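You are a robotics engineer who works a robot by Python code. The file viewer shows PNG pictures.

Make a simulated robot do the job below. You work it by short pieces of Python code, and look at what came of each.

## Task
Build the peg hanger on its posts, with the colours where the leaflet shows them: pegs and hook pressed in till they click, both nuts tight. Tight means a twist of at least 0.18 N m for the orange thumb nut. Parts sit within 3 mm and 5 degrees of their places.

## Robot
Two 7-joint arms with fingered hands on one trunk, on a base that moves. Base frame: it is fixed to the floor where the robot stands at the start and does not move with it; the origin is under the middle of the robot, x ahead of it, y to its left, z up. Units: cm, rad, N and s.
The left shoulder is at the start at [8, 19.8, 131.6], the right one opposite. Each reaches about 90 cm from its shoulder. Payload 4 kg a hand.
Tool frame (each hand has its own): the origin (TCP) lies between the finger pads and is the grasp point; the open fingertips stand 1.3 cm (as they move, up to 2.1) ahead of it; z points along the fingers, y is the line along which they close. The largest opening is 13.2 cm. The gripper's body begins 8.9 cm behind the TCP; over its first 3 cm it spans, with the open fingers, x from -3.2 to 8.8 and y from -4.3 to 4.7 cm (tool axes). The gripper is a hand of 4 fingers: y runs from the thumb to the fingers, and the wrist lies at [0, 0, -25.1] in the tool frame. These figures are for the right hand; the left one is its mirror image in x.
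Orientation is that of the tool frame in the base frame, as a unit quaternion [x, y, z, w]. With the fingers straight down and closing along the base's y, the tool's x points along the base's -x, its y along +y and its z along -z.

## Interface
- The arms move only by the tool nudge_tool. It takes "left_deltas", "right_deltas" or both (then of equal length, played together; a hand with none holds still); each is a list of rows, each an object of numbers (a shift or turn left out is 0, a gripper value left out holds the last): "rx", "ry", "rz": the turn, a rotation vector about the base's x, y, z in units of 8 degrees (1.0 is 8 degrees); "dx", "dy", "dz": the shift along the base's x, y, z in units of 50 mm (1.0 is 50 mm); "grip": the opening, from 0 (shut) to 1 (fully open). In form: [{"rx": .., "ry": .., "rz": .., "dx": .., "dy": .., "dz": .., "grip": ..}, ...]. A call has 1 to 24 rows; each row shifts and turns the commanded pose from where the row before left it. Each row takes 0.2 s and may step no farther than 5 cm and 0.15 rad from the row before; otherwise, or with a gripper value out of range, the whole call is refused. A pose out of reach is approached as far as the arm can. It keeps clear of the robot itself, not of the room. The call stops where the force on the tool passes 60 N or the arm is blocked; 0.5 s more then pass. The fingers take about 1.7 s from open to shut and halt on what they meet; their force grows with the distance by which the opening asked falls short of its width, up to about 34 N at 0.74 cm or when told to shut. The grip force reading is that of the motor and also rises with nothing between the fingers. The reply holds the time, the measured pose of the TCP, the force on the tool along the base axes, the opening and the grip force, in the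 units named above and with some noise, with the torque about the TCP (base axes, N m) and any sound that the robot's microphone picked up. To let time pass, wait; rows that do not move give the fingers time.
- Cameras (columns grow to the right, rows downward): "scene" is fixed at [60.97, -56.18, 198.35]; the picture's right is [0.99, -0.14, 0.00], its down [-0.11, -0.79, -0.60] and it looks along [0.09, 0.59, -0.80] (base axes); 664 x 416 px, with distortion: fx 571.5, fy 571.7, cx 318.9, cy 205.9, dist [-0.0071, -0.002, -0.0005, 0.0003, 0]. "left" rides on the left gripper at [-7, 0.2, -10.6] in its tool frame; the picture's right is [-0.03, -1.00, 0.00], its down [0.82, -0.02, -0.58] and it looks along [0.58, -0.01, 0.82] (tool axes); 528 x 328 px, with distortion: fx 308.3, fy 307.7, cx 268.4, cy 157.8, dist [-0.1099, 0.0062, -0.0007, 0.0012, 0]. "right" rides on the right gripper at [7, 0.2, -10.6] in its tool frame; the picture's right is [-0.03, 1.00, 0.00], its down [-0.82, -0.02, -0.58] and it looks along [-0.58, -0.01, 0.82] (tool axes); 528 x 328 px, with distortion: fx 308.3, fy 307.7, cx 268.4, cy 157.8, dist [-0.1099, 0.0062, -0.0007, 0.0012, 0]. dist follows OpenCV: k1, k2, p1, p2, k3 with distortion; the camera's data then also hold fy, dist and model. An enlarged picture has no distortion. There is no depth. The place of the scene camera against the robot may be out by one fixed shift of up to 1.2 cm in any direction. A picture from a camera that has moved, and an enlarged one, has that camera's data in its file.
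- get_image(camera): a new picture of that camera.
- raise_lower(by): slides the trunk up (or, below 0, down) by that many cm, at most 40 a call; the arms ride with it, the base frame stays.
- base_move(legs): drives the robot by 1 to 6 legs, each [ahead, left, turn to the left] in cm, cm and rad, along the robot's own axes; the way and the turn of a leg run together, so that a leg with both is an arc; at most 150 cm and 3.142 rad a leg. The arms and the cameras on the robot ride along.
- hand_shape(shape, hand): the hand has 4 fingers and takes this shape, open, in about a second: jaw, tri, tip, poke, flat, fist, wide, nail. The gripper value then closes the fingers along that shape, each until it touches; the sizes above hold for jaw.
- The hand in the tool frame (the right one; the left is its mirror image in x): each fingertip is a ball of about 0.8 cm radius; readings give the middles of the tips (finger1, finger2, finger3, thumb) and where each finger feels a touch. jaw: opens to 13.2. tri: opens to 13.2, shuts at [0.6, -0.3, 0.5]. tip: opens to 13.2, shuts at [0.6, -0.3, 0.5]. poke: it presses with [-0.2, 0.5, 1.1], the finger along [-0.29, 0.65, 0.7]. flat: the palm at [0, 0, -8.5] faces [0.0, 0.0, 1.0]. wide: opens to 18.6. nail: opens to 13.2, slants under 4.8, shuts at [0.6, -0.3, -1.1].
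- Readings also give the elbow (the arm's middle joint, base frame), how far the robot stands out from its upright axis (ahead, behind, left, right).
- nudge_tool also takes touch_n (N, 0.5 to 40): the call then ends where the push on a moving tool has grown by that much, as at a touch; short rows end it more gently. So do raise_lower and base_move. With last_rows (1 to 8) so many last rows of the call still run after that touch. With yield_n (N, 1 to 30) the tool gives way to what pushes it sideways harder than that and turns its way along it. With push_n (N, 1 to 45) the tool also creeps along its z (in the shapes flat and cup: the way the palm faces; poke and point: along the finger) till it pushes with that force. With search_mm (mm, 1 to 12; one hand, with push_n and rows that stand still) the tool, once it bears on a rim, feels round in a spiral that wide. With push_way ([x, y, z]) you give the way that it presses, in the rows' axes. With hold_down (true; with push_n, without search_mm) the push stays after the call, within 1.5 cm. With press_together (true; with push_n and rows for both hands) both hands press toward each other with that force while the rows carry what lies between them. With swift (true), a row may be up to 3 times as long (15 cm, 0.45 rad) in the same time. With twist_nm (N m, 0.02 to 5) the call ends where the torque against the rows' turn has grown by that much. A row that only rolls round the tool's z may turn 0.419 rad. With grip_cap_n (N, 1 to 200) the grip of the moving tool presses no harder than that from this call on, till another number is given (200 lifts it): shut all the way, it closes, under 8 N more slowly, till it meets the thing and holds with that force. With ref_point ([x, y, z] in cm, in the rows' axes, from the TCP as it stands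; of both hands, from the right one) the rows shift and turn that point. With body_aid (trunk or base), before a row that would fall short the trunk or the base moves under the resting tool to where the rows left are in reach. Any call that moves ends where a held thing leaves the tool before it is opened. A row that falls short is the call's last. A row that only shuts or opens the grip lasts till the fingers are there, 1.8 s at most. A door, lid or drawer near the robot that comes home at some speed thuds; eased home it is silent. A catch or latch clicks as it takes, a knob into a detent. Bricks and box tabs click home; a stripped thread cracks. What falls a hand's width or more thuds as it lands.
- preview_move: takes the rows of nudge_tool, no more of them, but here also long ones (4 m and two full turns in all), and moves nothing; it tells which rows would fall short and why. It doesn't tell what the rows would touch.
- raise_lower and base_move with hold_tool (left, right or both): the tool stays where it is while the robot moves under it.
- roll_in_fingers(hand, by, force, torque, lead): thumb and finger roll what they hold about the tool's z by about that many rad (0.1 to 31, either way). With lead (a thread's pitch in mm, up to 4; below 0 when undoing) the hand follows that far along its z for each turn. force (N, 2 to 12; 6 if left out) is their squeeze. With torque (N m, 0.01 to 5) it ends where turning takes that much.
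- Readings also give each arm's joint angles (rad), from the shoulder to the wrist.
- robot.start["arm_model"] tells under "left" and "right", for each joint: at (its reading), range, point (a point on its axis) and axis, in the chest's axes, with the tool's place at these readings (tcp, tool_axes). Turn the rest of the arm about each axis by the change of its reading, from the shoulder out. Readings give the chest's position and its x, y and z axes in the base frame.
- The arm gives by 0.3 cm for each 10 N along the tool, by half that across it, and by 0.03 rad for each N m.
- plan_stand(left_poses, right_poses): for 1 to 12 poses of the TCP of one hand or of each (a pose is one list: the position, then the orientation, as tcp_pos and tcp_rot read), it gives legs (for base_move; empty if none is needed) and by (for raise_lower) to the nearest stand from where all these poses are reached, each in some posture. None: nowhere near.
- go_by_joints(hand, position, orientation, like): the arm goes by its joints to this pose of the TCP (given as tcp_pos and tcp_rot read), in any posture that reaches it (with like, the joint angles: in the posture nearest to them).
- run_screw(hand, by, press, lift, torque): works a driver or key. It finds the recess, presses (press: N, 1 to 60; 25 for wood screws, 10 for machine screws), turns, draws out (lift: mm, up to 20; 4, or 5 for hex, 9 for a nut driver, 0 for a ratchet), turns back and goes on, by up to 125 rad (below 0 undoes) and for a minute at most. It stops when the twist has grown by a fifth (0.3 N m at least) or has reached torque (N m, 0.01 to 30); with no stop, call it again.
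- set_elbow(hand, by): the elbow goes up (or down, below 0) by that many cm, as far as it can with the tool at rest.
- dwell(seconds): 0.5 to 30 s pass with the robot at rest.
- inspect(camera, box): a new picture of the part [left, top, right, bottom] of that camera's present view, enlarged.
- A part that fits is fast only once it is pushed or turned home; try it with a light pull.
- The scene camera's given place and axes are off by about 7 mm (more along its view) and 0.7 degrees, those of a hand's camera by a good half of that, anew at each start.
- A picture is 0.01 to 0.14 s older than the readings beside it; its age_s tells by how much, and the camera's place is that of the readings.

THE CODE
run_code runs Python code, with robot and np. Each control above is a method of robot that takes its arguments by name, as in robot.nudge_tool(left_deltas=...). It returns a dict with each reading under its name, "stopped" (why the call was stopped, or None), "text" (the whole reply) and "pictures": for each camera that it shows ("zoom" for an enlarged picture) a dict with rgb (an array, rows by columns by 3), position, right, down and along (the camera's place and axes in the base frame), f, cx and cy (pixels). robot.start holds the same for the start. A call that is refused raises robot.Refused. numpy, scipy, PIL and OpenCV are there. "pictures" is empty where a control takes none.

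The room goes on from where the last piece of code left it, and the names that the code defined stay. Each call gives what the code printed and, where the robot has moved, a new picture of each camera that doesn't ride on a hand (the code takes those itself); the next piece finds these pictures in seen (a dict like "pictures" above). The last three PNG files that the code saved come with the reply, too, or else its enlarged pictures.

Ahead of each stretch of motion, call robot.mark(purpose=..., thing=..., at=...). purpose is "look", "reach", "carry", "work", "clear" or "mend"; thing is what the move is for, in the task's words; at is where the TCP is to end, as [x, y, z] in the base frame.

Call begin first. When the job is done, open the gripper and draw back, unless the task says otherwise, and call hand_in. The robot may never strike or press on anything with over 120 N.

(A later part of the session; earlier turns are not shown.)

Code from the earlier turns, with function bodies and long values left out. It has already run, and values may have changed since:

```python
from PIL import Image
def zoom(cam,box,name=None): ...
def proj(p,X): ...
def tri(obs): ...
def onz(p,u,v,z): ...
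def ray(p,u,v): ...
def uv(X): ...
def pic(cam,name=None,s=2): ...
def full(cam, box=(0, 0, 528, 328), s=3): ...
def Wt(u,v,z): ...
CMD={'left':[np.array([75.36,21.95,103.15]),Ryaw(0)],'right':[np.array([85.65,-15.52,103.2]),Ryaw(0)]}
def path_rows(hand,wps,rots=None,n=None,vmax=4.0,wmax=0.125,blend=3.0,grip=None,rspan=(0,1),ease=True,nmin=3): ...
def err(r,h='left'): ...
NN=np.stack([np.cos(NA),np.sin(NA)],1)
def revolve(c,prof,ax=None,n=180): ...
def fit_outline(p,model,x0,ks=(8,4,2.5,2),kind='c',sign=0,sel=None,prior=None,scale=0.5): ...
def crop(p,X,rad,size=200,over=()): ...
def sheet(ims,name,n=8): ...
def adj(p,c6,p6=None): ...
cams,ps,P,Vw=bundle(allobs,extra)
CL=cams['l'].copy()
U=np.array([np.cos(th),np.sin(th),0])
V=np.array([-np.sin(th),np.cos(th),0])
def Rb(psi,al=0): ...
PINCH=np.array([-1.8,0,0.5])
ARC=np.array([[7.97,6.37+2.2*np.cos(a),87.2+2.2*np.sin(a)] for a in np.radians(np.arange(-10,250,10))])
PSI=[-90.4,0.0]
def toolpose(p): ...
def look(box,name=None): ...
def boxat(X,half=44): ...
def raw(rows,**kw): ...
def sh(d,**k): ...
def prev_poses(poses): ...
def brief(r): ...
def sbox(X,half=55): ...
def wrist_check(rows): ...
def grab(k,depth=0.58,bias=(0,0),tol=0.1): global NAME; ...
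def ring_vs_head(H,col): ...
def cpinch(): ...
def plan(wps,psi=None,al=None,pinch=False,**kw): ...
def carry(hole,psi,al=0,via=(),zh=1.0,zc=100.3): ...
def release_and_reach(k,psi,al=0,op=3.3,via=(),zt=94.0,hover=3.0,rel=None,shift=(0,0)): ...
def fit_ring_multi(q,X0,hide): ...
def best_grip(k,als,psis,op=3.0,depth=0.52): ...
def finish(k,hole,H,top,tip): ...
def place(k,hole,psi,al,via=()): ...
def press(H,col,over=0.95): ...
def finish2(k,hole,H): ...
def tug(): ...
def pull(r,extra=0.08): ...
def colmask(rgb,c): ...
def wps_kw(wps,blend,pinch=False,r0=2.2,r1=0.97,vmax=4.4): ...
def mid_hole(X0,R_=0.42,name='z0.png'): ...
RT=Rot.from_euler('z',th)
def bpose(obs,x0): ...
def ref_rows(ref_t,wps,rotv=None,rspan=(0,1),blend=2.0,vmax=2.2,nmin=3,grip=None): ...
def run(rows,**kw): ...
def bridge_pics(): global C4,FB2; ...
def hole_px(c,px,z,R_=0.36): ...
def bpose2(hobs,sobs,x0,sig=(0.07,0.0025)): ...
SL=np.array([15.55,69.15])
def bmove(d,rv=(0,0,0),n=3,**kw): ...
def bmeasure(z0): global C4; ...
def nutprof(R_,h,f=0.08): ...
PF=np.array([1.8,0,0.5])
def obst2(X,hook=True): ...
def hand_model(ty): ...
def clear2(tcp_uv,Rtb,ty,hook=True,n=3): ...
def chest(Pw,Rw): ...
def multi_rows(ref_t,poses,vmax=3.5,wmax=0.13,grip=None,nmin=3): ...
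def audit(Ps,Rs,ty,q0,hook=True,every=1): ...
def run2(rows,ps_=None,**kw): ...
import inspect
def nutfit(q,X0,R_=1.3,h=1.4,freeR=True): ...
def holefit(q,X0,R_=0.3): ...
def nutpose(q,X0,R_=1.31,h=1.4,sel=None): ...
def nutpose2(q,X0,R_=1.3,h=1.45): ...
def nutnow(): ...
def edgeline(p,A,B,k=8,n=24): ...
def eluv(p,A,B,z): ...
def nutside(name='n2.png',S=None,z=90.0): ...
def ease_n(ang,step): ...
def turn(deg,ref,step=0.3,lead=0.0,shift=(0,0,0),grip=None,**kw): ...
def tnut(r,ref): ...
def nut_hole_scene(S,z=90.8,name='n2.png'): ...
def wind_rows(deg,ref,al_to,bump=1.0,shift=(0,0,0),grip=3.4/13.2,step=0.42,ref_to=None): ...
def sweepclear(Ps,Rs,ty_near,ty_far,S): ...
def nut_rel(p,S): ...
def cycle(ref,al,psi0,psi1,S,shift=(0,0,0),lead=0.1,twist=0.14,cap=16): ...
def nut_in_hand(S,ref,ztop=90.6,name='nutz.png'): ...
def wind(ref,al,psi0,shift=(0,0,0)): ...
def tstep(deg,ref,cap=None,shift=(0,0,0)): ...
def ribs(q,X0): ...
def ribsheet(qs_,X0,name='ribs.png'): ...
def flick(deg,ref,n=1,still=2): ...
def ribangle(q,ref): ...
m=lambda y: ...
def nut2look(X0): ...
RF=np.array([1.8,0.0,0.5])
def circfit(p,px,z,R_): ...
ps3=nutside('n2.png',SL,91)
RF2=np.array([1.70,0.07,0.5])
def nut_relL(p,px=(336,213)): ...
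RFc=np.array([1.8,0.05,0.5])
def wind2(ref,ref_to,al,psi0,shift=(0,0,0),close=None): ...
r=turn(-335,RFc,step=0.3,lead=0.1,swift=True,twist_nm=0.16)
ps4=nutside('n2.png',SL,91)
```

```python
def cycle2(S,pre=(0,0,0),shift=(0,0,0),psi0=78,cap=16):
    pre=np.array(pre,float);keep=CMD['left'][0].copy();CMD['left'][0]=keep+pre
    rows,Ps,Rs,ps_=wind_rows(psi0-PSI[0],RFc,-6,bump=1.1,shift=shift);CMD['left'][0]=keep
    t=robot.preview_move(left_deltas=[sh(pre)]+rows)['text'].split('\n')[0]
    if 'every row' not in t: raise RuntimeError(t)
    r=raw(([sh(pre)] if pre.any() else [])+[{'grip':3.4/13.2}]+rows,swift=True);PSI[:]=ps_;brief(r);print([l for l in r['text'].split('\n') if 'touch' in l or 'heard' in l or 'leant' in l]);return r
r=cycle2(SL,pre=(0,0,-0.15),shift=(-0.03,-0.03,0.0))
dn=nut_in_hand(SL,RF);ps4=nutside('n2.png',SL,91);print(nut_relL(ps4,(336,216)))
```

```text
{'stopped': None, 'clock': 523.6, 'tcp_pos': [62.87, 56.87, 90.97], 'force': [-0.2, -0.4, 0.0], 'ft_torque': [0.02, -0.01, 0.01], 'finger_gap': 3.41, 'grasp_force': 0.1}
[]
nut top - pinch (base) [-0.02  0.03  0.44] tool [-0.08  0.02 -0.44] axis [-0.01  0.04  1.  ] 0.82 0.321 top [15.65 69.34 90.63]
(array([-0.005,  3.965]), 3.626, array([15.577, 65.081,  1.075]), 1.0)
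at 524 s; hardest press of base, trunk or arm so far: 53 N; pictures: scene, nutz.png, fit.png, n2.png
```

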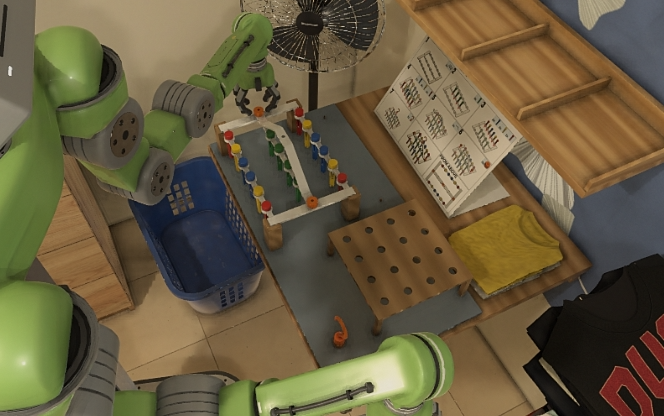

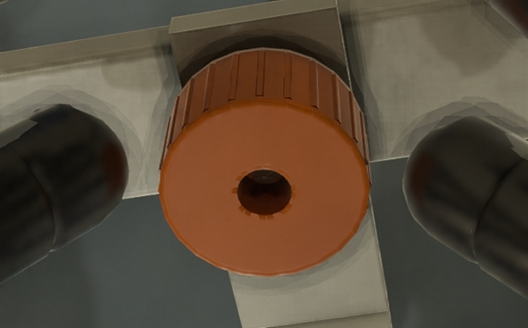

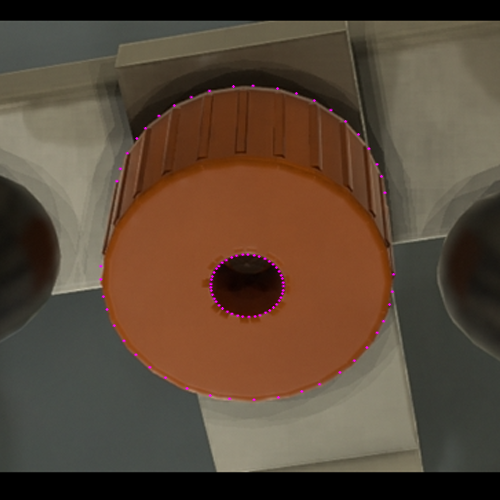

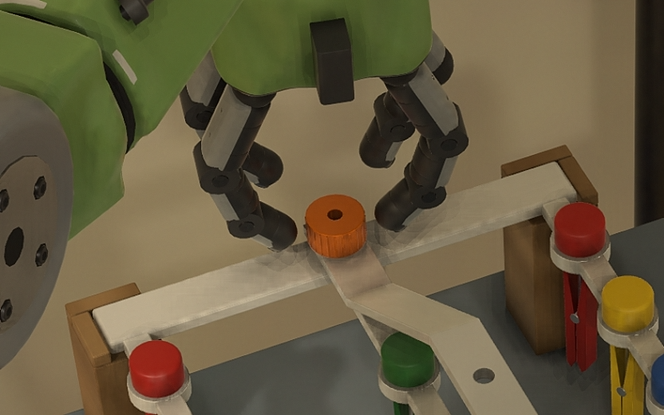

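```python
r=raw([{'grip':0.0},{'dx':0}],grip_cap_n=16);brief(r)
r=turn(-335,RFc,step=0.3,lead=0.15,swift=True,twist_nm=0.16)
ps4=nutside('n2.png',SL,91);print(nut_relL(ps4,(336,217)));dn=nut_in_hand(SL,RF)
```

```text
{'stopped': None, 'clock': 528.9, 'tcp_pos': [62.78, 56.95, 90.75], 'force': [-1.8, -0.6, -1.9], 'ft_torque': [0.03, 0.0, -0.04], 'finger_gap': 0.71, 'grasp_force': 15.8}
turned -335 psi -257.0 stop None F [0.4, -0.6, -0.5] T [0.03, 0.04, 0.02] Tnut 0.019 tcp z 90.84 j7 -2.902 clock 533.5 ['left_touch: [-, [1.91, 1.2, 0.5], [1.79, -1.3, 0.43], -]']
(array([-0.033,  3.87 ]), 3.532, array([15.601, 65.086,  1.076]), 1.0)
nut top - pinch (base) [ 0.05 -0.06  0.43] tool [ 0.03 -0.01 -0.44] axis [-0.02 -0.02  1.  ] 0.64 0.326 top [15.76 69.34 90.48]
at 534 s; hardest press of base, trunk or arm so far: 53 N; pictures: scene, n2.png, nutz.png, fit.png
```

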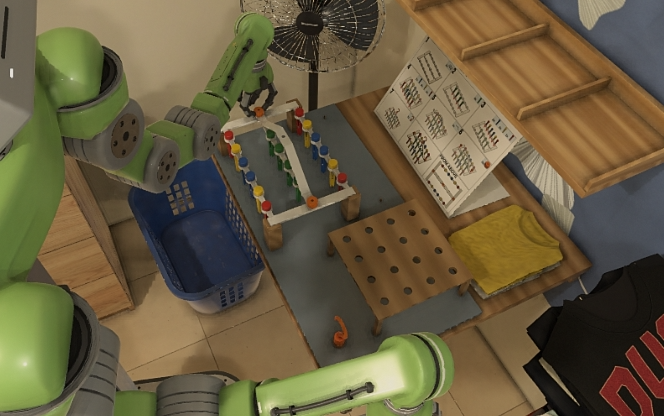

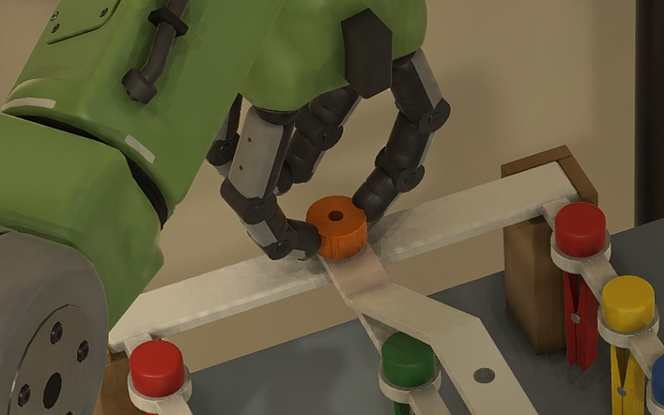

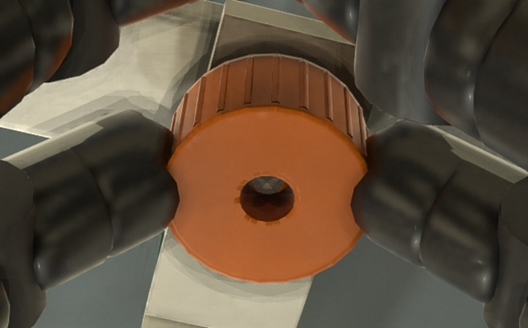

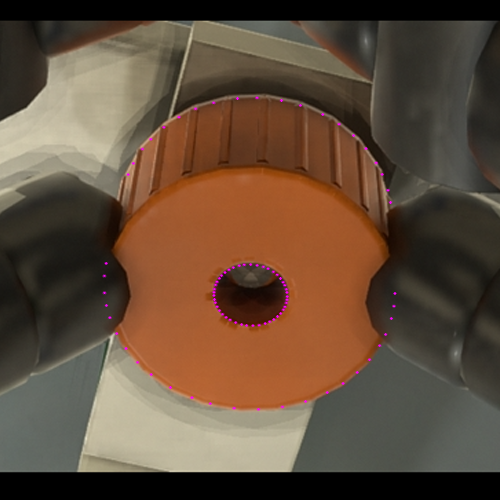

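```python
r=cycle2(SL,shift=(0.02,-0.04,0.0))
dn=nut_in_hand(SL,RF)
if np.hypot(*dn[:2])<0.16 and 0.3<dn[2]<0.55:
    r=raw([{'grip':0.0},{'dx':0}],grip_cap_n=16);brief(r)
    r=turn(-335,RFc,step=0.3,lead=0.14,swift=True,twist_nm=0.14)
    ps4=nutside('n2.png',SL,91);print(nut_relL(ps4,(336,218)));dn=nut_in_hand(SL,RF)
```

```text
{'stopped': None, 'clock': 540.5, 'tcp_pos': [63.03, 56.84, 90.79], 'force': [0.8, 0.3, -0.4], 'ft_torque': [0.04, 0.0, -0.01], 'finger_gap': 3.4, 'grasp_force': 0.0}
[]
nut top - pinch (base) [-0.16  0.06  0.54] tool [-0.13  0.15 -0.53] axis [-0.01  0.03  1.  ] 0.83 0.321 top [15.68 69.36 90.59]
at 541 s; hardest press of base, trunk or arm so far: 53 N; pictures: scene, nutz.png, fit.png
```

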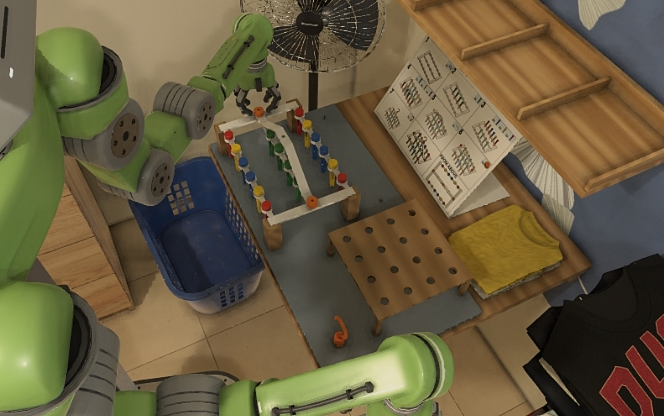

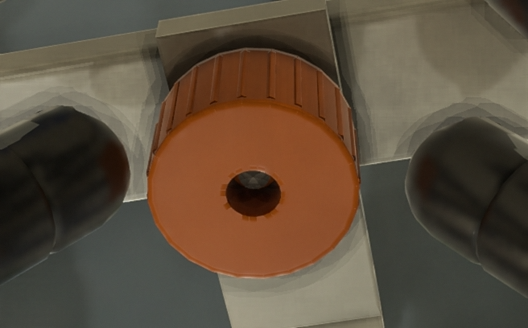

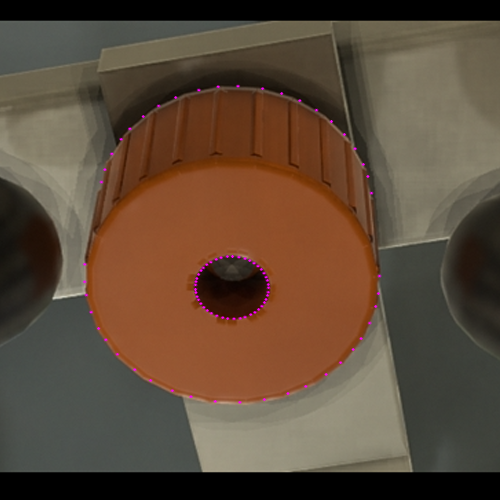

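```python
r=raw([sh([-0.08,0.02,0.08],grip=2.9/13.2),{'grip':0.0},{'dx':0}],grip_cap_n=16);brief(r)
r=turn(-335,RFc,step=0.3,lead=0.14,swift=True,twist_nm=0.14)
ps4=nutside('n2.png',SL,91);print(nut_relL(ps4,(336,218)));dn=nut_in_hand(SL,RF)
```

```text
{'stopped': None, 'clock': 546.0, 'tcp_pos': [62.86, 56.77, 90.74], 'force': [0.1, -0.1, -1.4], 'ft_torque': [0.07, 0.02, 0.02], 'finger_gap': 0.5, 'grasp_force': 16.3}
turned -335 psi -257.0 stop None F [1.4, -0.2, -0.9] T [-0.06, 0.03, 0.06] Tnut 0.04 tcp z 90.67 j7 -2.89 clock 550.6 ['left_touch: [-, [1.64, 1.26, 0.38], [1.86, -1.22, 0.43], -]']
(array([-0.064,  3.787]), 3.451, array([15.536, 65.084,  1.078]), 0.98)
nut top - pinch (base) [ 0.02 -0.02  0.37] tool [-0.01  0.   -0.37] axis [0.01 0.01 1.  ] 0.66 0.329 top [15.63 69.14 90.28]
at 551 s; hardest press of base, trunk or arm so far: 53 N; pictures: scene, n2.png, nutz.png, fit.png
```

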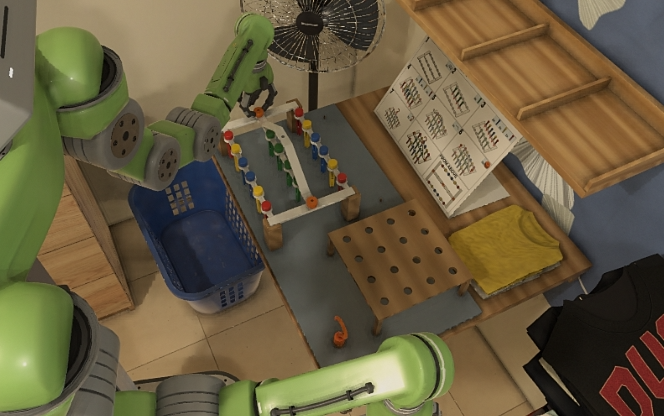

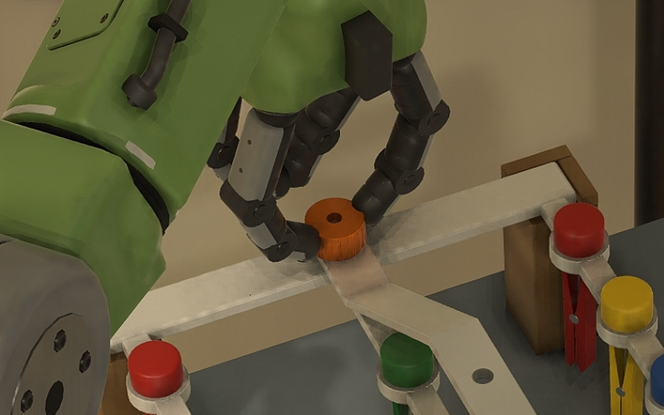

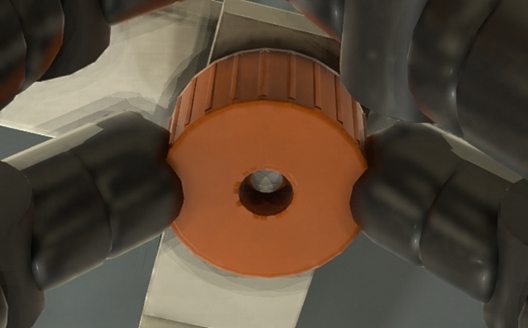

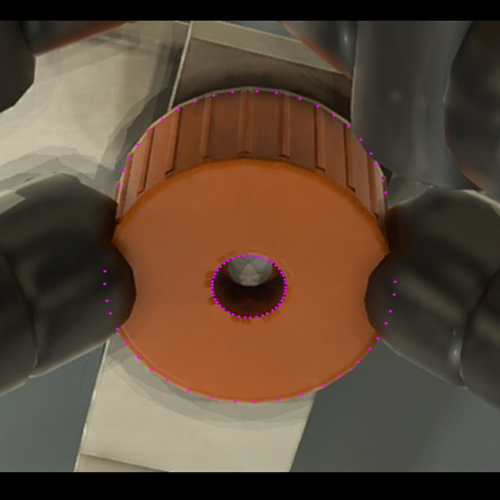

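```python
r=cycle2(SL,shift=(-0.02,0.0,0.0))
dn=nut_in_hand(SL,RF)
```

```text
{'stopped': None, 'clock': 555.1, 'tcp_pos': [62.84, 56.93, 90.59], 'force': [1.1, 0.2, 0.0], 'ft_torque': [0.01, 0.02, 0.05], 'finger_gap': 3.51, 'grasp_force': 0.0}
[]
nut top - pinch (base) [ 0.   -0.11  0.4 ] tool [ 0.07  0.01 -0.41] axis [ 0.01 -0.01  1.  ] 0.8 0.328 top [15.55 69.28 90.46]
at 555 s; hardest press of base, trunk or arm so far: 53 N; pictures: scene, nutz.png, fit.png
```

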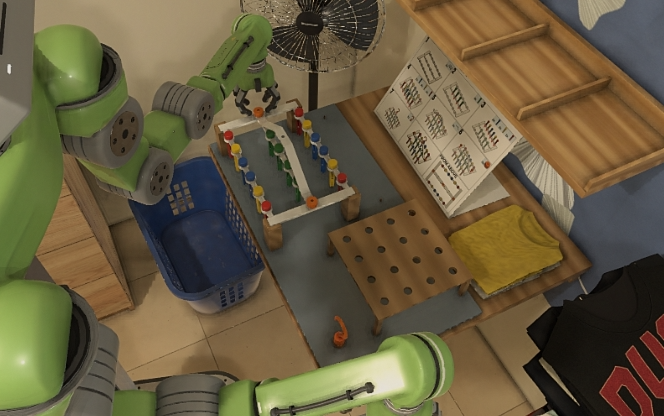

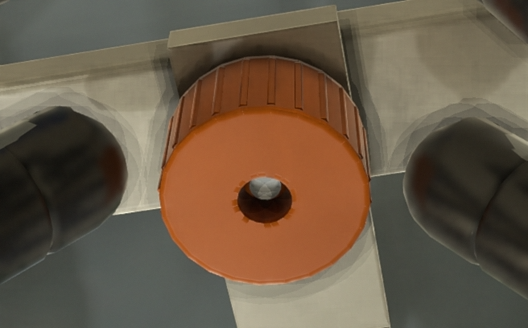

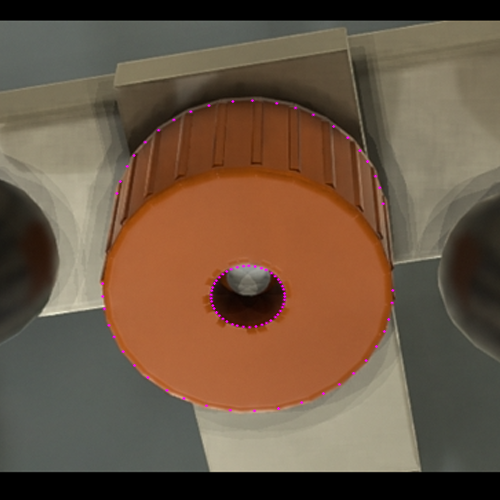

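```python
r=raw([sh([0,-0.05,0],grip=2.9/13.2),{'grip':0.0},{'dx':0}],grip_cap_n=24);brief(r)
r=turn(-190,RFc,step=0.148,lead=0.1,twist_nm=0.14)
ps4=nutside('n2.png',SL,91);print(nut_relL(ps4,(336,218)));dn=nut_in_hand(SL,RF)
```

```text
{'stopped': None, 'clock': 560.8, 'tcp_pos': [62.85, 56.85, 90.64], 'force': [-0.5, 1.0, -0.5], 'ft_torque': [0.0, -0.02, -0.04], 'finger_gap': 2.16, 'grasp_force': 24.0}
turned -168.8 psi -90.8 stop stopped in row 22 (left hand): the torque grew by the amount asked; the commanded pose is now the measured one F [1.6, -0.4, -0.5] T [-0.01, -0.02, 0.1] Tnut 0.125 tcp z 90.75 j7 -0.012 clock 565.8 ['left_touch: [-, [1.9, 1.22, 0.28], [1.76, -1.21, 0.23], -]']
(array([-0.079,  3.736]), 3.402, array([15.483, 65.082,  1.075]), 0.91)
nut top - pinch (base) [-0.01  0.1   0.43] tool [ 0.05  0.03 -0.44] axis [ 0.01 -0.02  1.  ] 0.71 0.32 top [15.55 69.32 90.44]
at 566 s; hardest press of base, trunk or arm so far: 53 N; pictures: scene, n2.png, nutz.png, fit.png
```

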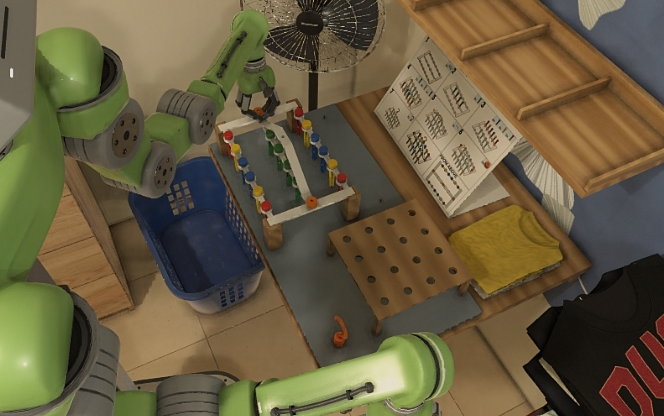

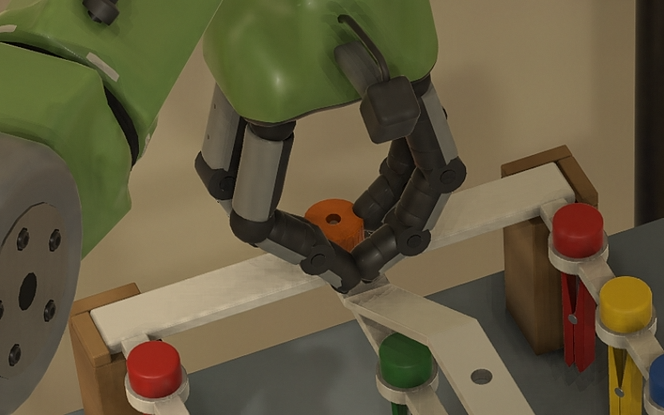

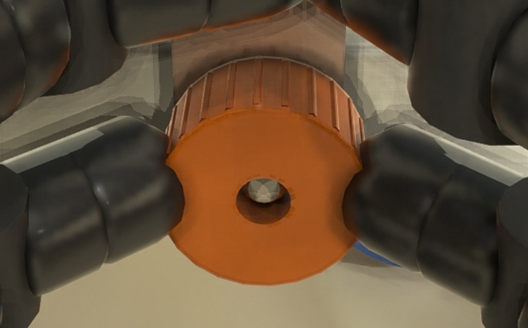

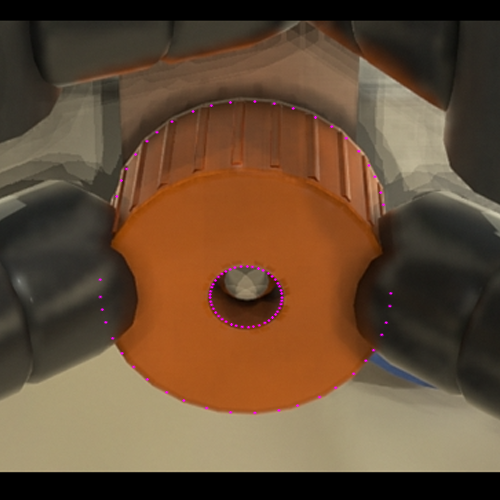

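```python
def ribnow(ref):
    tp,tR=toolpose(pic('left'));q_=look(boxat(tp+tR.apply(ref)-[0,0,0.25],68),'nutz.png');return ribangle(q_,ref)
print(ribnow(RFc))
r,T=tstep(-12,RFc,cap=200);print(ribnow(RFc))
k=0
while T<0.25 and k<3 and np.hypot(*r['left_force'][:2])<7 and not r['stopped']:
    r,T=tstep(-10,RFc);print(ribnow(RFc));k+=1
```

```text
(3.8, 0.52, array([-0.1 , -0.03, -0.41]))
psi -102.8 Tnut 0.267 F [1.5, 1.4, 0.2] T [0.0, -0.02, 0.24] grip 33.9 None ['left_touch: [-, [1.8, 1.19, 0.33], [1.93, -1.23, 0.35], -]']
(10.8, 0.57, array([-0.07, -0.03, -0.42]))
at 570 s; hardest press of base, trunk or arm so far: 53 N; pictures: scene, nutz.png
```

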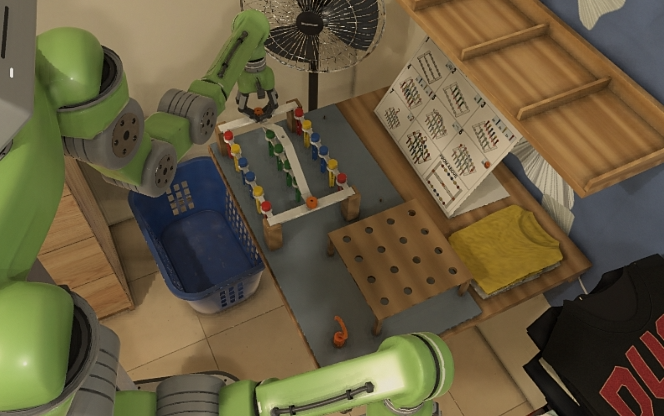

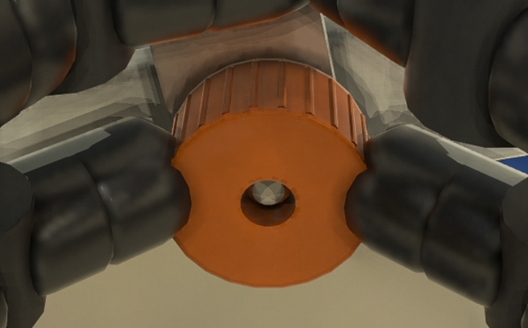

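```python
r,T=tstep(-8,RFc);print(ribnow(RFc));print(r['text'][-300:])
```

```text
psi -110.8 Tnut 0.32 F [1.1, -0.7, 0.8] T [0.06, -0.02, 0.3] grip 33.9 None ['left_touch: [-, [1.75, 1.22, 0.26], [1.91, -1.2, 0.38], -]']
(4.8, 0.55, array([-0.07, -0.03, -0.42]))
left (down, up): [-76.2, 7.8]
robot x, y, heading: [29.54, -11.45, 0.004]
stands out: [56.9, 27.5, 73.0, 30.6]
chest position: [29.71, -11.35, 135.23]
chest axes: [[1.0, 0.0043, -0.0018], [-0.0043, 1.0, -0.0012], [0.0018, 0.0012, 1.0]]
hardest press of base, trunk or arm so far: 53 N
stops so far: 1
at 573 s; hardest press of base, trunk or arm so far: 53 N; pictures: scene, nutz.png
```

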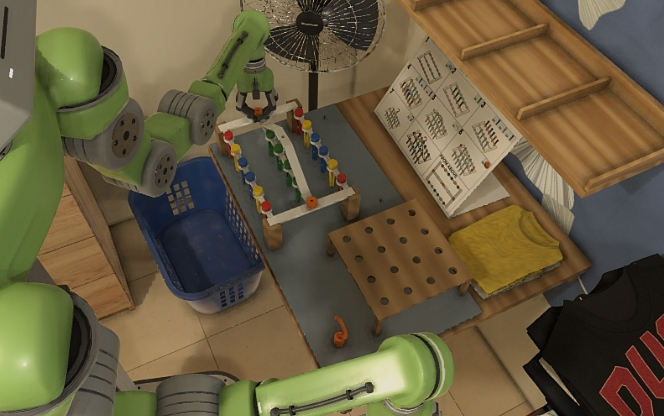

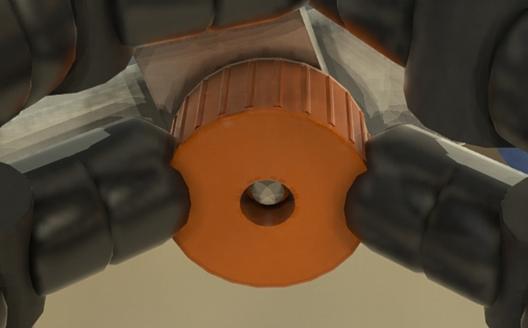

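```python
Hc=Wt(7.97,6.37,84.5)
hs_=adj(zoom('scene',sbox(Hc,55),'n2.png'),cams['s'])
pr=adj(pic('right'),cams['r']);c=proj(pr,Hc);x_=(c-[pr['cx'],pr['cy']])/pr['f'];c=np.array([pr['cx'],pr['cy']])+x_*(1-0.1099*(x_@x_))*pr['f'];print(c)
a_=int(np.clip(c[0]-60,0,408));b_=int(np.clip(c[1]-37,0,254))
hr_=adj(zoom('right',[a_,b_,a_+120,b_+74],'right_now.png'),cams['r'])
lf=zoom('scene',[372,90,428,140],'fit.png')
print(ARC[::4].round(2))
```

```text
[339.346 208.953]
[[ 7.97  8.54 86.82]
 [ 7.97  8.28 88.3 ]
 [ 7.97  7.12 89.27]
 [ 7.97  5.62 89.27]
 [ 7.97  4.46 88.3 ]
 [ 7.97  4.2  86.82]
 [ 7.97  4.96 85.51]]
at 576 s; hardest press of base, trunk or arm so far: 53 N; pictures: n2.png, right_now.png, fit.png
```

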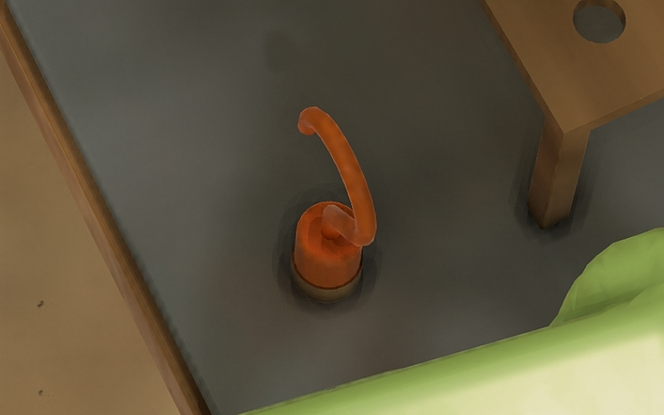

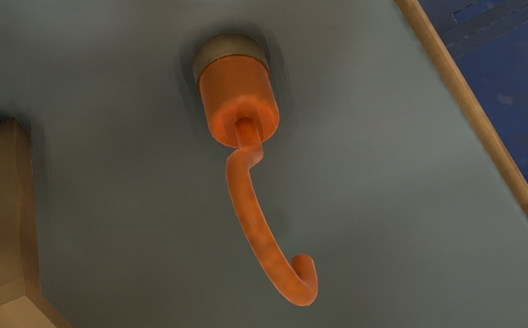

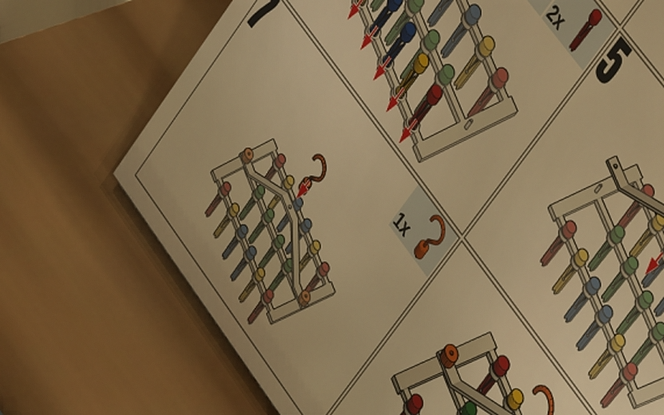

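```python
def basemodel(x): return revolve(Wt(x[0],x[1],x[2]),[(x[4]-0.12,0),(x[4],-0.12),(x[4],x[3]-x[2]+0.1),(x[4]-0.1,x[3]-x[2])])
ims=[]
for p_ in (hs_,hr_):
    x,g=fit_outline(p_,basemodel,[7.97,6.37,82.65,80.3,1.1],ks=(12,6,3,2),prior=np.array([0,0,30,0,0]));print(x,g);ims.append(crop(p_,Wt(7.97,6.37,81.5),3,500,[basemodel(x)]))
sheet(ims,'fit.png')
print('tip',uv(tri([(hs_,307,124),(hr_,301,264)])[0]),'stem foot',uv(tri([(hs_,330,229),(hr_,246,128)])[0]))
print('holder bottom',uv(onz(hs_,328,303,79.25)),uv(onz(hr_,232,33,79.25)))
```

```text
[ 7.869  6.222 82.65  80.771  1.272] 0.7666666666666667
[ 8.053  6.089 82.65  80.495  1.245] 0.8888888888888888
tip [ 8.088  8.639 86.98 ] stem foot [ 8.063  6.415 82.656]
holder bottom [ 7.457  5.164 79.25 ] [ 7.398  5.247 79.25 ]
at 576 s; hardest press of base, trunk or arm so far: 53 N; pictures: fit.png
```

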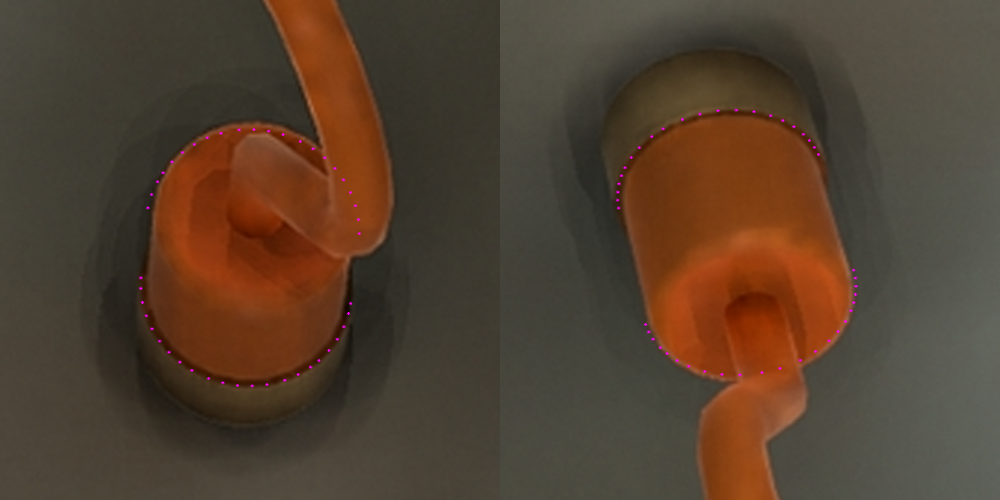

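```python
c=uv(CMD['left'][0]+CMD['left'][1].apply(PF));print(c,PSI,(CMD['left'][1]*Rb(*PSI).inv()).as_rotvec()*57.3)
ps0=PSI[0]
rowsA,PsA,RsA,psA=multi_rows(PF,[(c+[0,0,0.05],ps0,-13),(c+[0,0.1,1.2],ps0,-14),(c+[0.8,0.2,5.0],ps0+2,-11)],vmax=1.8,wmax=0.075,grip=3.2/13.2)
print(len(rowsA),sweepclear(PsA[2:],RsA[2:],2.4,2.4,SL))
keep=[CMD['left'][0].copy(),CMD['left'][1]];kp=list(PSI);CMD['left']=[PsA[-1].copy(),RsA[-1]];PSI[:]=psA
rowsB,PsB,RsB,psB=multi_rows(PINCH,[((22.5,55,97.5),-102,-5),((20.5,32,97.0),-94,0),((11.5,11.5,95.0),-90,0),((8.1,6.5,92.3),-90,0),((8.0,6.37,88.0),-90,0),((8.0,6.37,84.6),-90,0)],vmax=3.9,grip=3.8/13.2)
audit(PsB,RsB,2.7,np.array(r['left_joint angles']));print(len(rowsB),wrist_check(rowsB))
CMD['left']=keep;PSI[:]=kp
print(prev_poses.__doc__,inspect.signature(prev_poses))
```

```text
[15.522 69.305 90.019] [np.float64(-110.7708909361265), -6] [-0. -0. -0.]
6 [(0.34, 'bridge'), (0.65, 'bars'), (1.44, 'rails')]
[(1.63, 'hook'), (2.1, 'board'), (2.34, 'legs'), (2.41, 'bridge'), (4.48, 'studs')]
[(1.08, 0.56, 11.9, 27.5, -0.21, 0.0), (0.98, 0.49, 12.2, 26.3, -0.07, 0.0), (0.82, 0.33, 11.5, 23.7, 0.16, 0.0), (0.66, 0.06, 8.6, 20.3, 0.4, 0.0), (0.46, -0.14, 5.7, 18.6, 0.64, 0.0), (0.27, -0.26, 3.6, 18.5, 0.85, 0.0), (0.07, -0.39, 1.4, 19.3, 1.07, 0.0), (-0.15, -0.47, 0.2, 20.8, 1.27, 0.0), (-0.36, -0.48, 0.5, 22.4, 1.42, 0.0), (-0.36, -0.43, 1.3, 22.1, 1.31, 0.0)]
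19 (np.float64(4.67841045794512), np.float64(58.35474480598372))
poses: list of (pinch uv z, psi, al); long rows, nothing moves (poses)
at 576 s; hardest press of base, trunk or arm so far: 53 N; pictures: none, as the robot has not moved
```

```python
robot.mark(purpose='clear',thing='second orange thumb nut',at=[float(x) for x in PsA[-1]])
r=run2(rowsA,psA,grip_cap_n=10);brief(r);print([l for l in r['text'].split('\n') if 'touch' in l or 'heard' in l])
if not r['stopped']:
    robot.mark(purpose='reach',thing='hook',at=[float(x) for x in PsB[-1]-[0,0,2.7]])
    r=run2(rowsB,psB);brief(r);print(err(r),r['left_joint angles'],[l for l in r['text'].split('\n') if 'touch' in l or 'heard' in l])
    qF=adj(full('left',(60,0,470,328),3),CL);qF['tp'],qF['tR']=toolpose(pic('left'));Image.fromarray(qF['rgb']).save('left_now.png')
    ps4=nutside('n2.png',SL,91);print(nut_relL(ps4,(336,218)))
```

```text
{'stopped': None, 'clock': 577.7, 'tcp_pos': [63.73, 53.89, 95.71], 'force': [0.2, 0.7, 1.0], 'ft_torque': [0.02, 0.01, 0.01], 'finger_gap': 3.25, 'grasp_force': 0.0}
[]
{'stopped': None, 'clock': 582.0, 'tcp_pos': [74.32, -5.76, 84.95], 'force': [0.0, -0.3, 0.6], 'ft_torque': [-0.07, -0.01, -0.01], 'finger_gap': 3.74, 'grasp_force': 0.0}
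(array([-0.1  , -0.284, -0.15 ]), array([ 0.278, -0.202, -0.646])) [-0.367, -0.442, 1.414, 0.609, 0.614, -1.918, 1.281] []
(array([-0.076,  3.754]), 3.42, array([15.511, 65.062,  1.076]), 0.91)
at 582 s; hardest press of base, trunk or arm so far: 53 N; pictures: scene, left_now.png, n2.png
```

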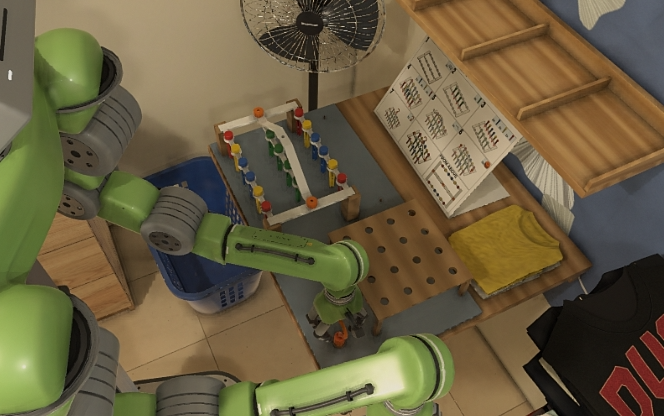

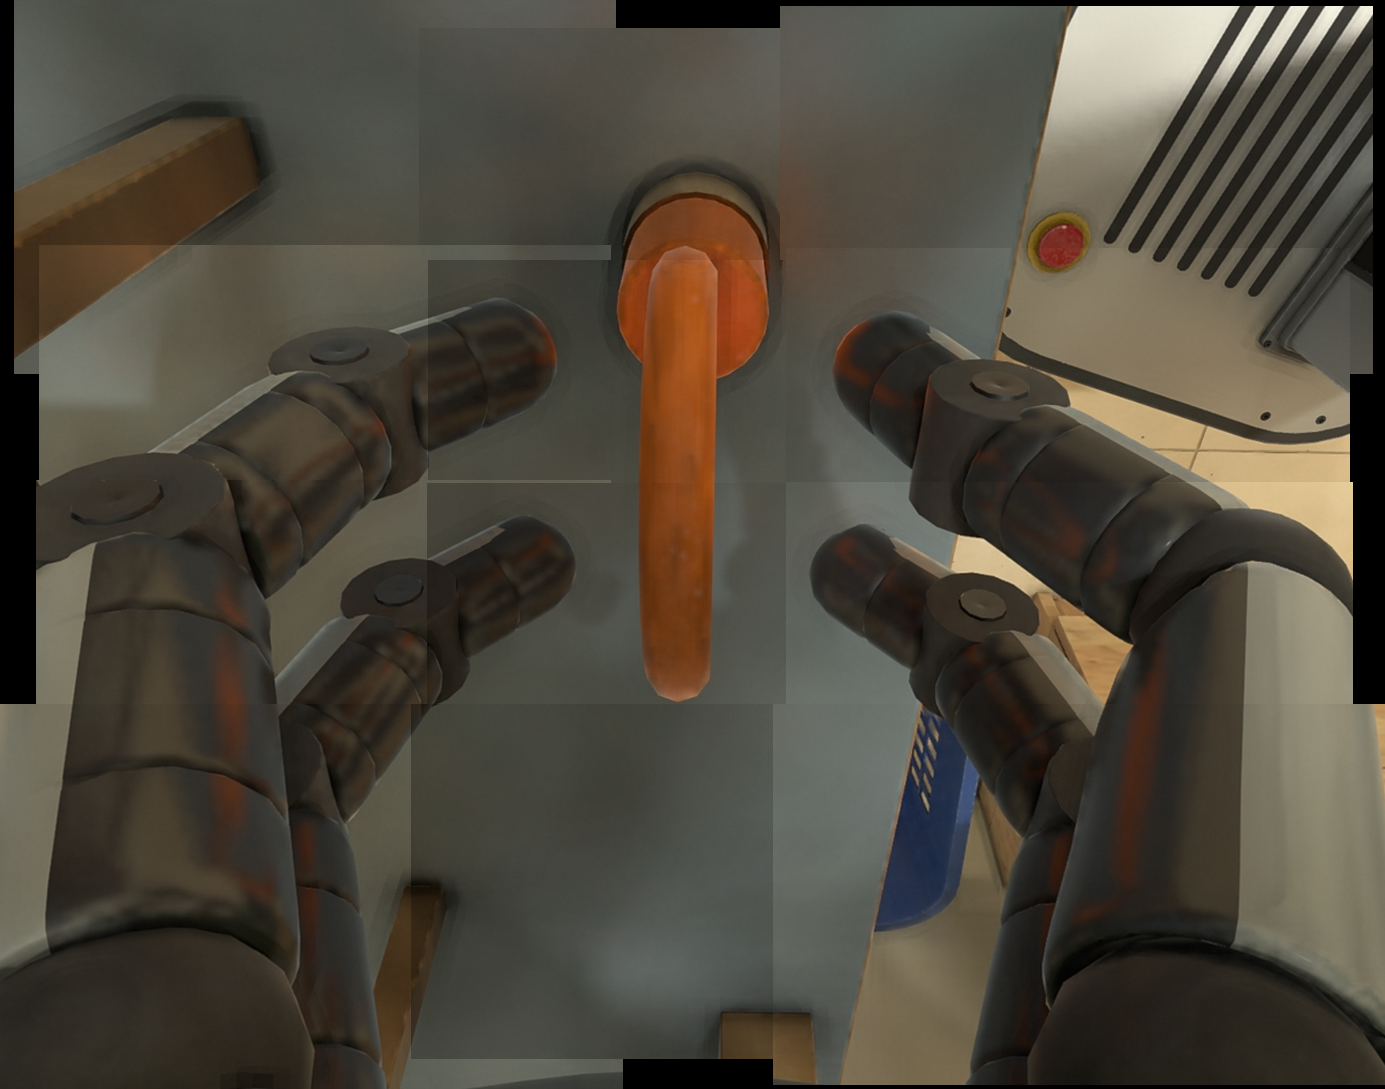

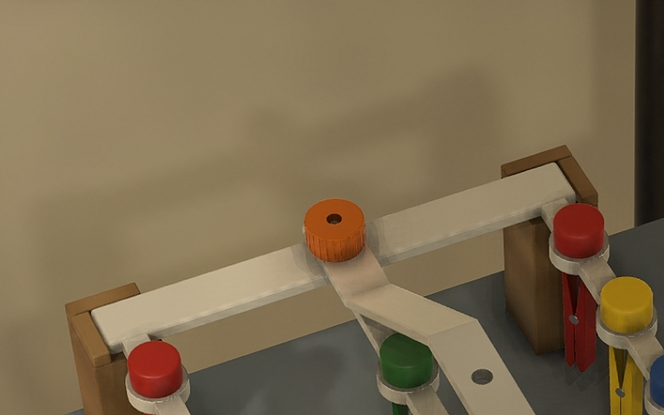

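```python
q=look(boxat(Wt(7.97,6.3,81.6),56),'nutz.png')
sel=~((NN[:,1]>0.5)&(np.abs(NN[:,0])<0.75))
x,g=fit_outline(q,basemodel,[7.97,6.3,82.65,80.45,1.2],ks=(20,10,5,2.5),sel=sel,prior=np.array([0,0,30,0,0]));print(x,g)
pn=uv(q['tp']+q['tR'].apply(PINCH));print('pinch',pn,'cmd',uv(CMD['left'][0]+CMD['left'][1].apply(PINCH)),'tool axes',RT.inv().apply(q['tR'].apply(np.eye(3))))
XB=x.copy()
def arcmid(p,ys,x0=600,x1=760):
    out=[]
    for y in ys:
        row=p['rgb'][y-1:y+2,x0:x1].astype(float).mean(0);o=(row[:,0]-row[:,2])/(row.sum(1)+1);k=np.where(o>0.5*(o.max()+o.min()))[0];out.append((x0+(k[0]+k[-1])/2,y))
    return out
def onarc(p,px,c,R_=2.2):
    """where a pixel's ray meets the cylinder of the bow (axis along u), upper side"""
    o=uv(p['position']);d=RT.inv().apply(ray(p,*px));oo=o[1:]-c;dd=d[1:];A=dd@dd;B=2*oo@dd;C=oo@oo-R_**2;t=(-B-np.sqrt(max(B*B-4*A*C,0)))/(2*A);return o+t*d
pts=np.array([onarc(qF,px,np.array([x[1],87.2])) for px in arcmid(qF,range(390,670,25))]);print(pts.round(2))
k=np.polyfit(pts[:,1]-x[1],pts[:,0],1);print('bow direction off v by deg',np.degrees(k[0]),k[1])
sheet([crop(q,Wt(7.97,6.3,81.5),2.6,500,[basemodel(x)])],'fit.png')
```

```text
[ 7.914  6.246 82.65  80.129  1.17 ] 0.5303030303030303
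pinch [ 7.826  6.241 84.432] cmd [ 8.    6.37 84.6 ] tool axes [[ 0.011  1.     0.001]
 [ 1.    -0.011  0.006]
 [ 0.006  0.001 -1.   ]]
[[ 7.9   4.5  88.54]
 [ 7.9   4.66 88.72]
 [ 7.9   4.83 88.88]
 [ 7.9   5.01 89.02]
 [ 7.9   5.2  89.13]
 [ 7.9   5.4  89.23]
 [ 7.9   5.62 89.31]
 [ 7.9   5.87 89.37]
 [ 7.9   6.14 89.4 ]
 [ 7.9   6.46 89.39]
 [ 7.9   6.85 89.32]
 [ 7.9   7.46 89.04]]
bow direction off v by deg -0.032344866984420934 7.900169344598367
at 582 s; hardest press of base, trunk or arm so far: 53 N; pictures: nutz.png, fit.png
```

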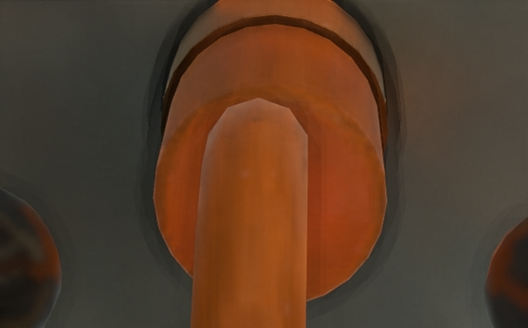

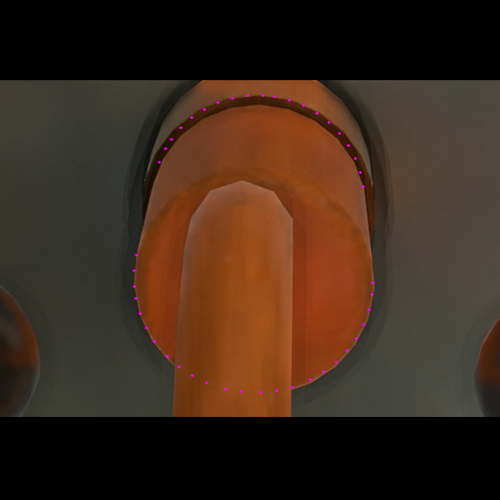

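```python
P=CMD['left'][0];d=0.08*U+0.06*V+np.array([0,0,-2.65])
r=run2(path_rows('left',[P+d],vmax=1.2,grip=3.2/13.2));brief(r)
def hooklook(name='nutz.png'):
    tp,tR=toolpose(pic('left'));pn=tp+tR.apply(PINCH);q=look(boxat(pn-[0,0,0.5],72),name);pn=uv(q['tp']+q['tR'].apply(PINCH))
    m=lambda x:basemodel([x[0],x[1],x[2],x[2]-2.2,1.2])
    x,g=fit_outline(q,m,[pn[0],pn[1],pn[2]+0.7],ks=(20,10,5,2.5),sel=sel);print('foot top',x,g,'- pinch',x-pn)
    sheet([crop(q,Wt(*pn)-[0,0,0.4],2.8,500,[m(x)])],'fit.png');return q,x-pn
q,dd=hooklook()
```

```text
{'stopped': None, 'clock': 583.8, 'tcp_pos': [74.39, -5.35, 82.25], 'force': [0.3, 0.6, 0.2], 'ft_torque': [0.0, 0.01, 0.03], 'finger_gap': 3.24, 'grasp_force': 0.1}
foot top [ 7.887  6.355 82.425] 0.9393939393939394 - pinch [-0.085 -0.125  0.55 ]
at 584 s; hardest press of base, trunk or arm so far: 53 N; pictures: scene, nutz.png, fit.png
```

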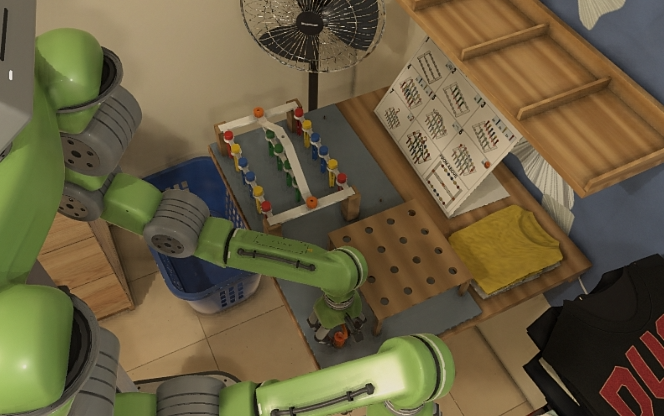

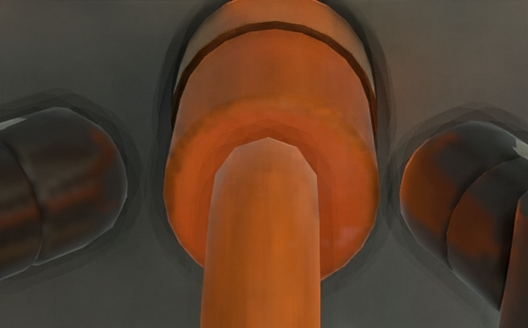

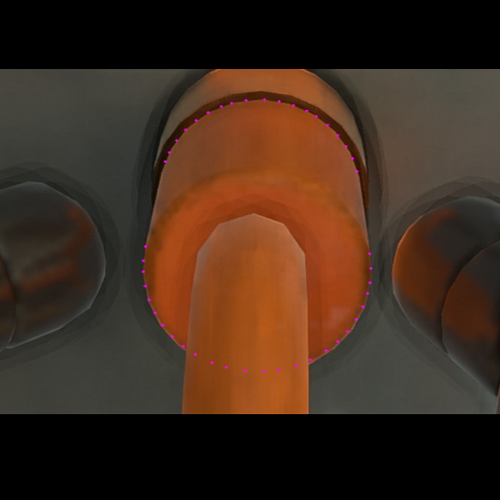

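```python
r=raw([sh(-0.05*U-0.11*V+np.array([0,0,-0.12]),grip=2.7/13.2),{'dx':0},{'grip':0.0},{'dx':0},{'dx':0},{'dx':0}],grip_cap_n=26);brief(r);print(r['left_fingertips'],[l for l in r['text'].split('\n') if 'touch' in l or 'heard' in l])
q,dd=hooklook()
c=uv(CMD['left'][0]+CMD['left'][1].apply(PINCH))
rows,Ps,Rs,ps_=multi_rows(PINCH,[(c+[0,0,2.5],-90,0),(c+[0.6,1.0,8.0],-90,0),((15.0,20,96.0),-90,0),((19.5,38,100.5),-90,0),((17.0,50.5,101.5),-90,0),((16.9,52.0,101.3),-90,0)],vmax=3.6)
audit(Ps,Rs,1.7,np.array(r['left_joint angles']),hook=False);print(len(rows),wrist_check(rows),robot.preview_move(left_deltas=rows)['text'].split('\n')[0])
```

```text
{'stopped': None, 'clock': 585.2, 'tcp_pos': [74.46, -5.51, 82.22], 'force': [0.3, 0.0, 0.7], 'ft_torque': [0.05, 0.0, 0.0], 'finger_gap': 2.01, 'grasp_force': 26.3}
[[-1.8, 1.6, 0.3], [1.78, 0.56, 0.04], [1.73, -0.51, -0.04], [-1.76, -1.58, 0.42]] ['left_touch: [[-1.88, 1.2, 0.31], -, -, [-1.9, -1.2, 0.44]]']
foot top [ 7.835  6.207 82.576] 0.4696969696969697 - pinch [-0.031 -0.188  0.911]
[(1.78, 'mat'), (1.86, 'board'), (1.92, 'legs'), (4.45, 'bridge'), (8.46, 'studs')]
[(-0.36, -0.38, 1.9, 21.9, 1.24, 0.0), (-0.36, -0.44, 1.0, 22.2, 1.3, 0.0), (-0.28, -0.5, -0.0, 21.9, 1.31, 0.0), (-0.08, -0.51, -0.3, 20.3, 1.18, 0.0), (0.11, -0.46, 0.4, 18.8, 1.05, 0.0), (0.29, -0.36, 2.2, 18.0, 0.93, 0.0), (0.46, -0.25, 4.1, 17.9, 0.79, 0.0), (0.64, -0.21, 5.0, 17.6, 0.65, 0.0), (0.77, -0.13, 6.2, 18.2, 0.53, 0.0)]
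17 (np.float64(3.1261510981848133), np.float64(47.911362345657935)) every row is in reach
at 585 s; hardest press of base, trunk or arm so far: 53 N; pictures: scene, nutz.png, fit.png
```

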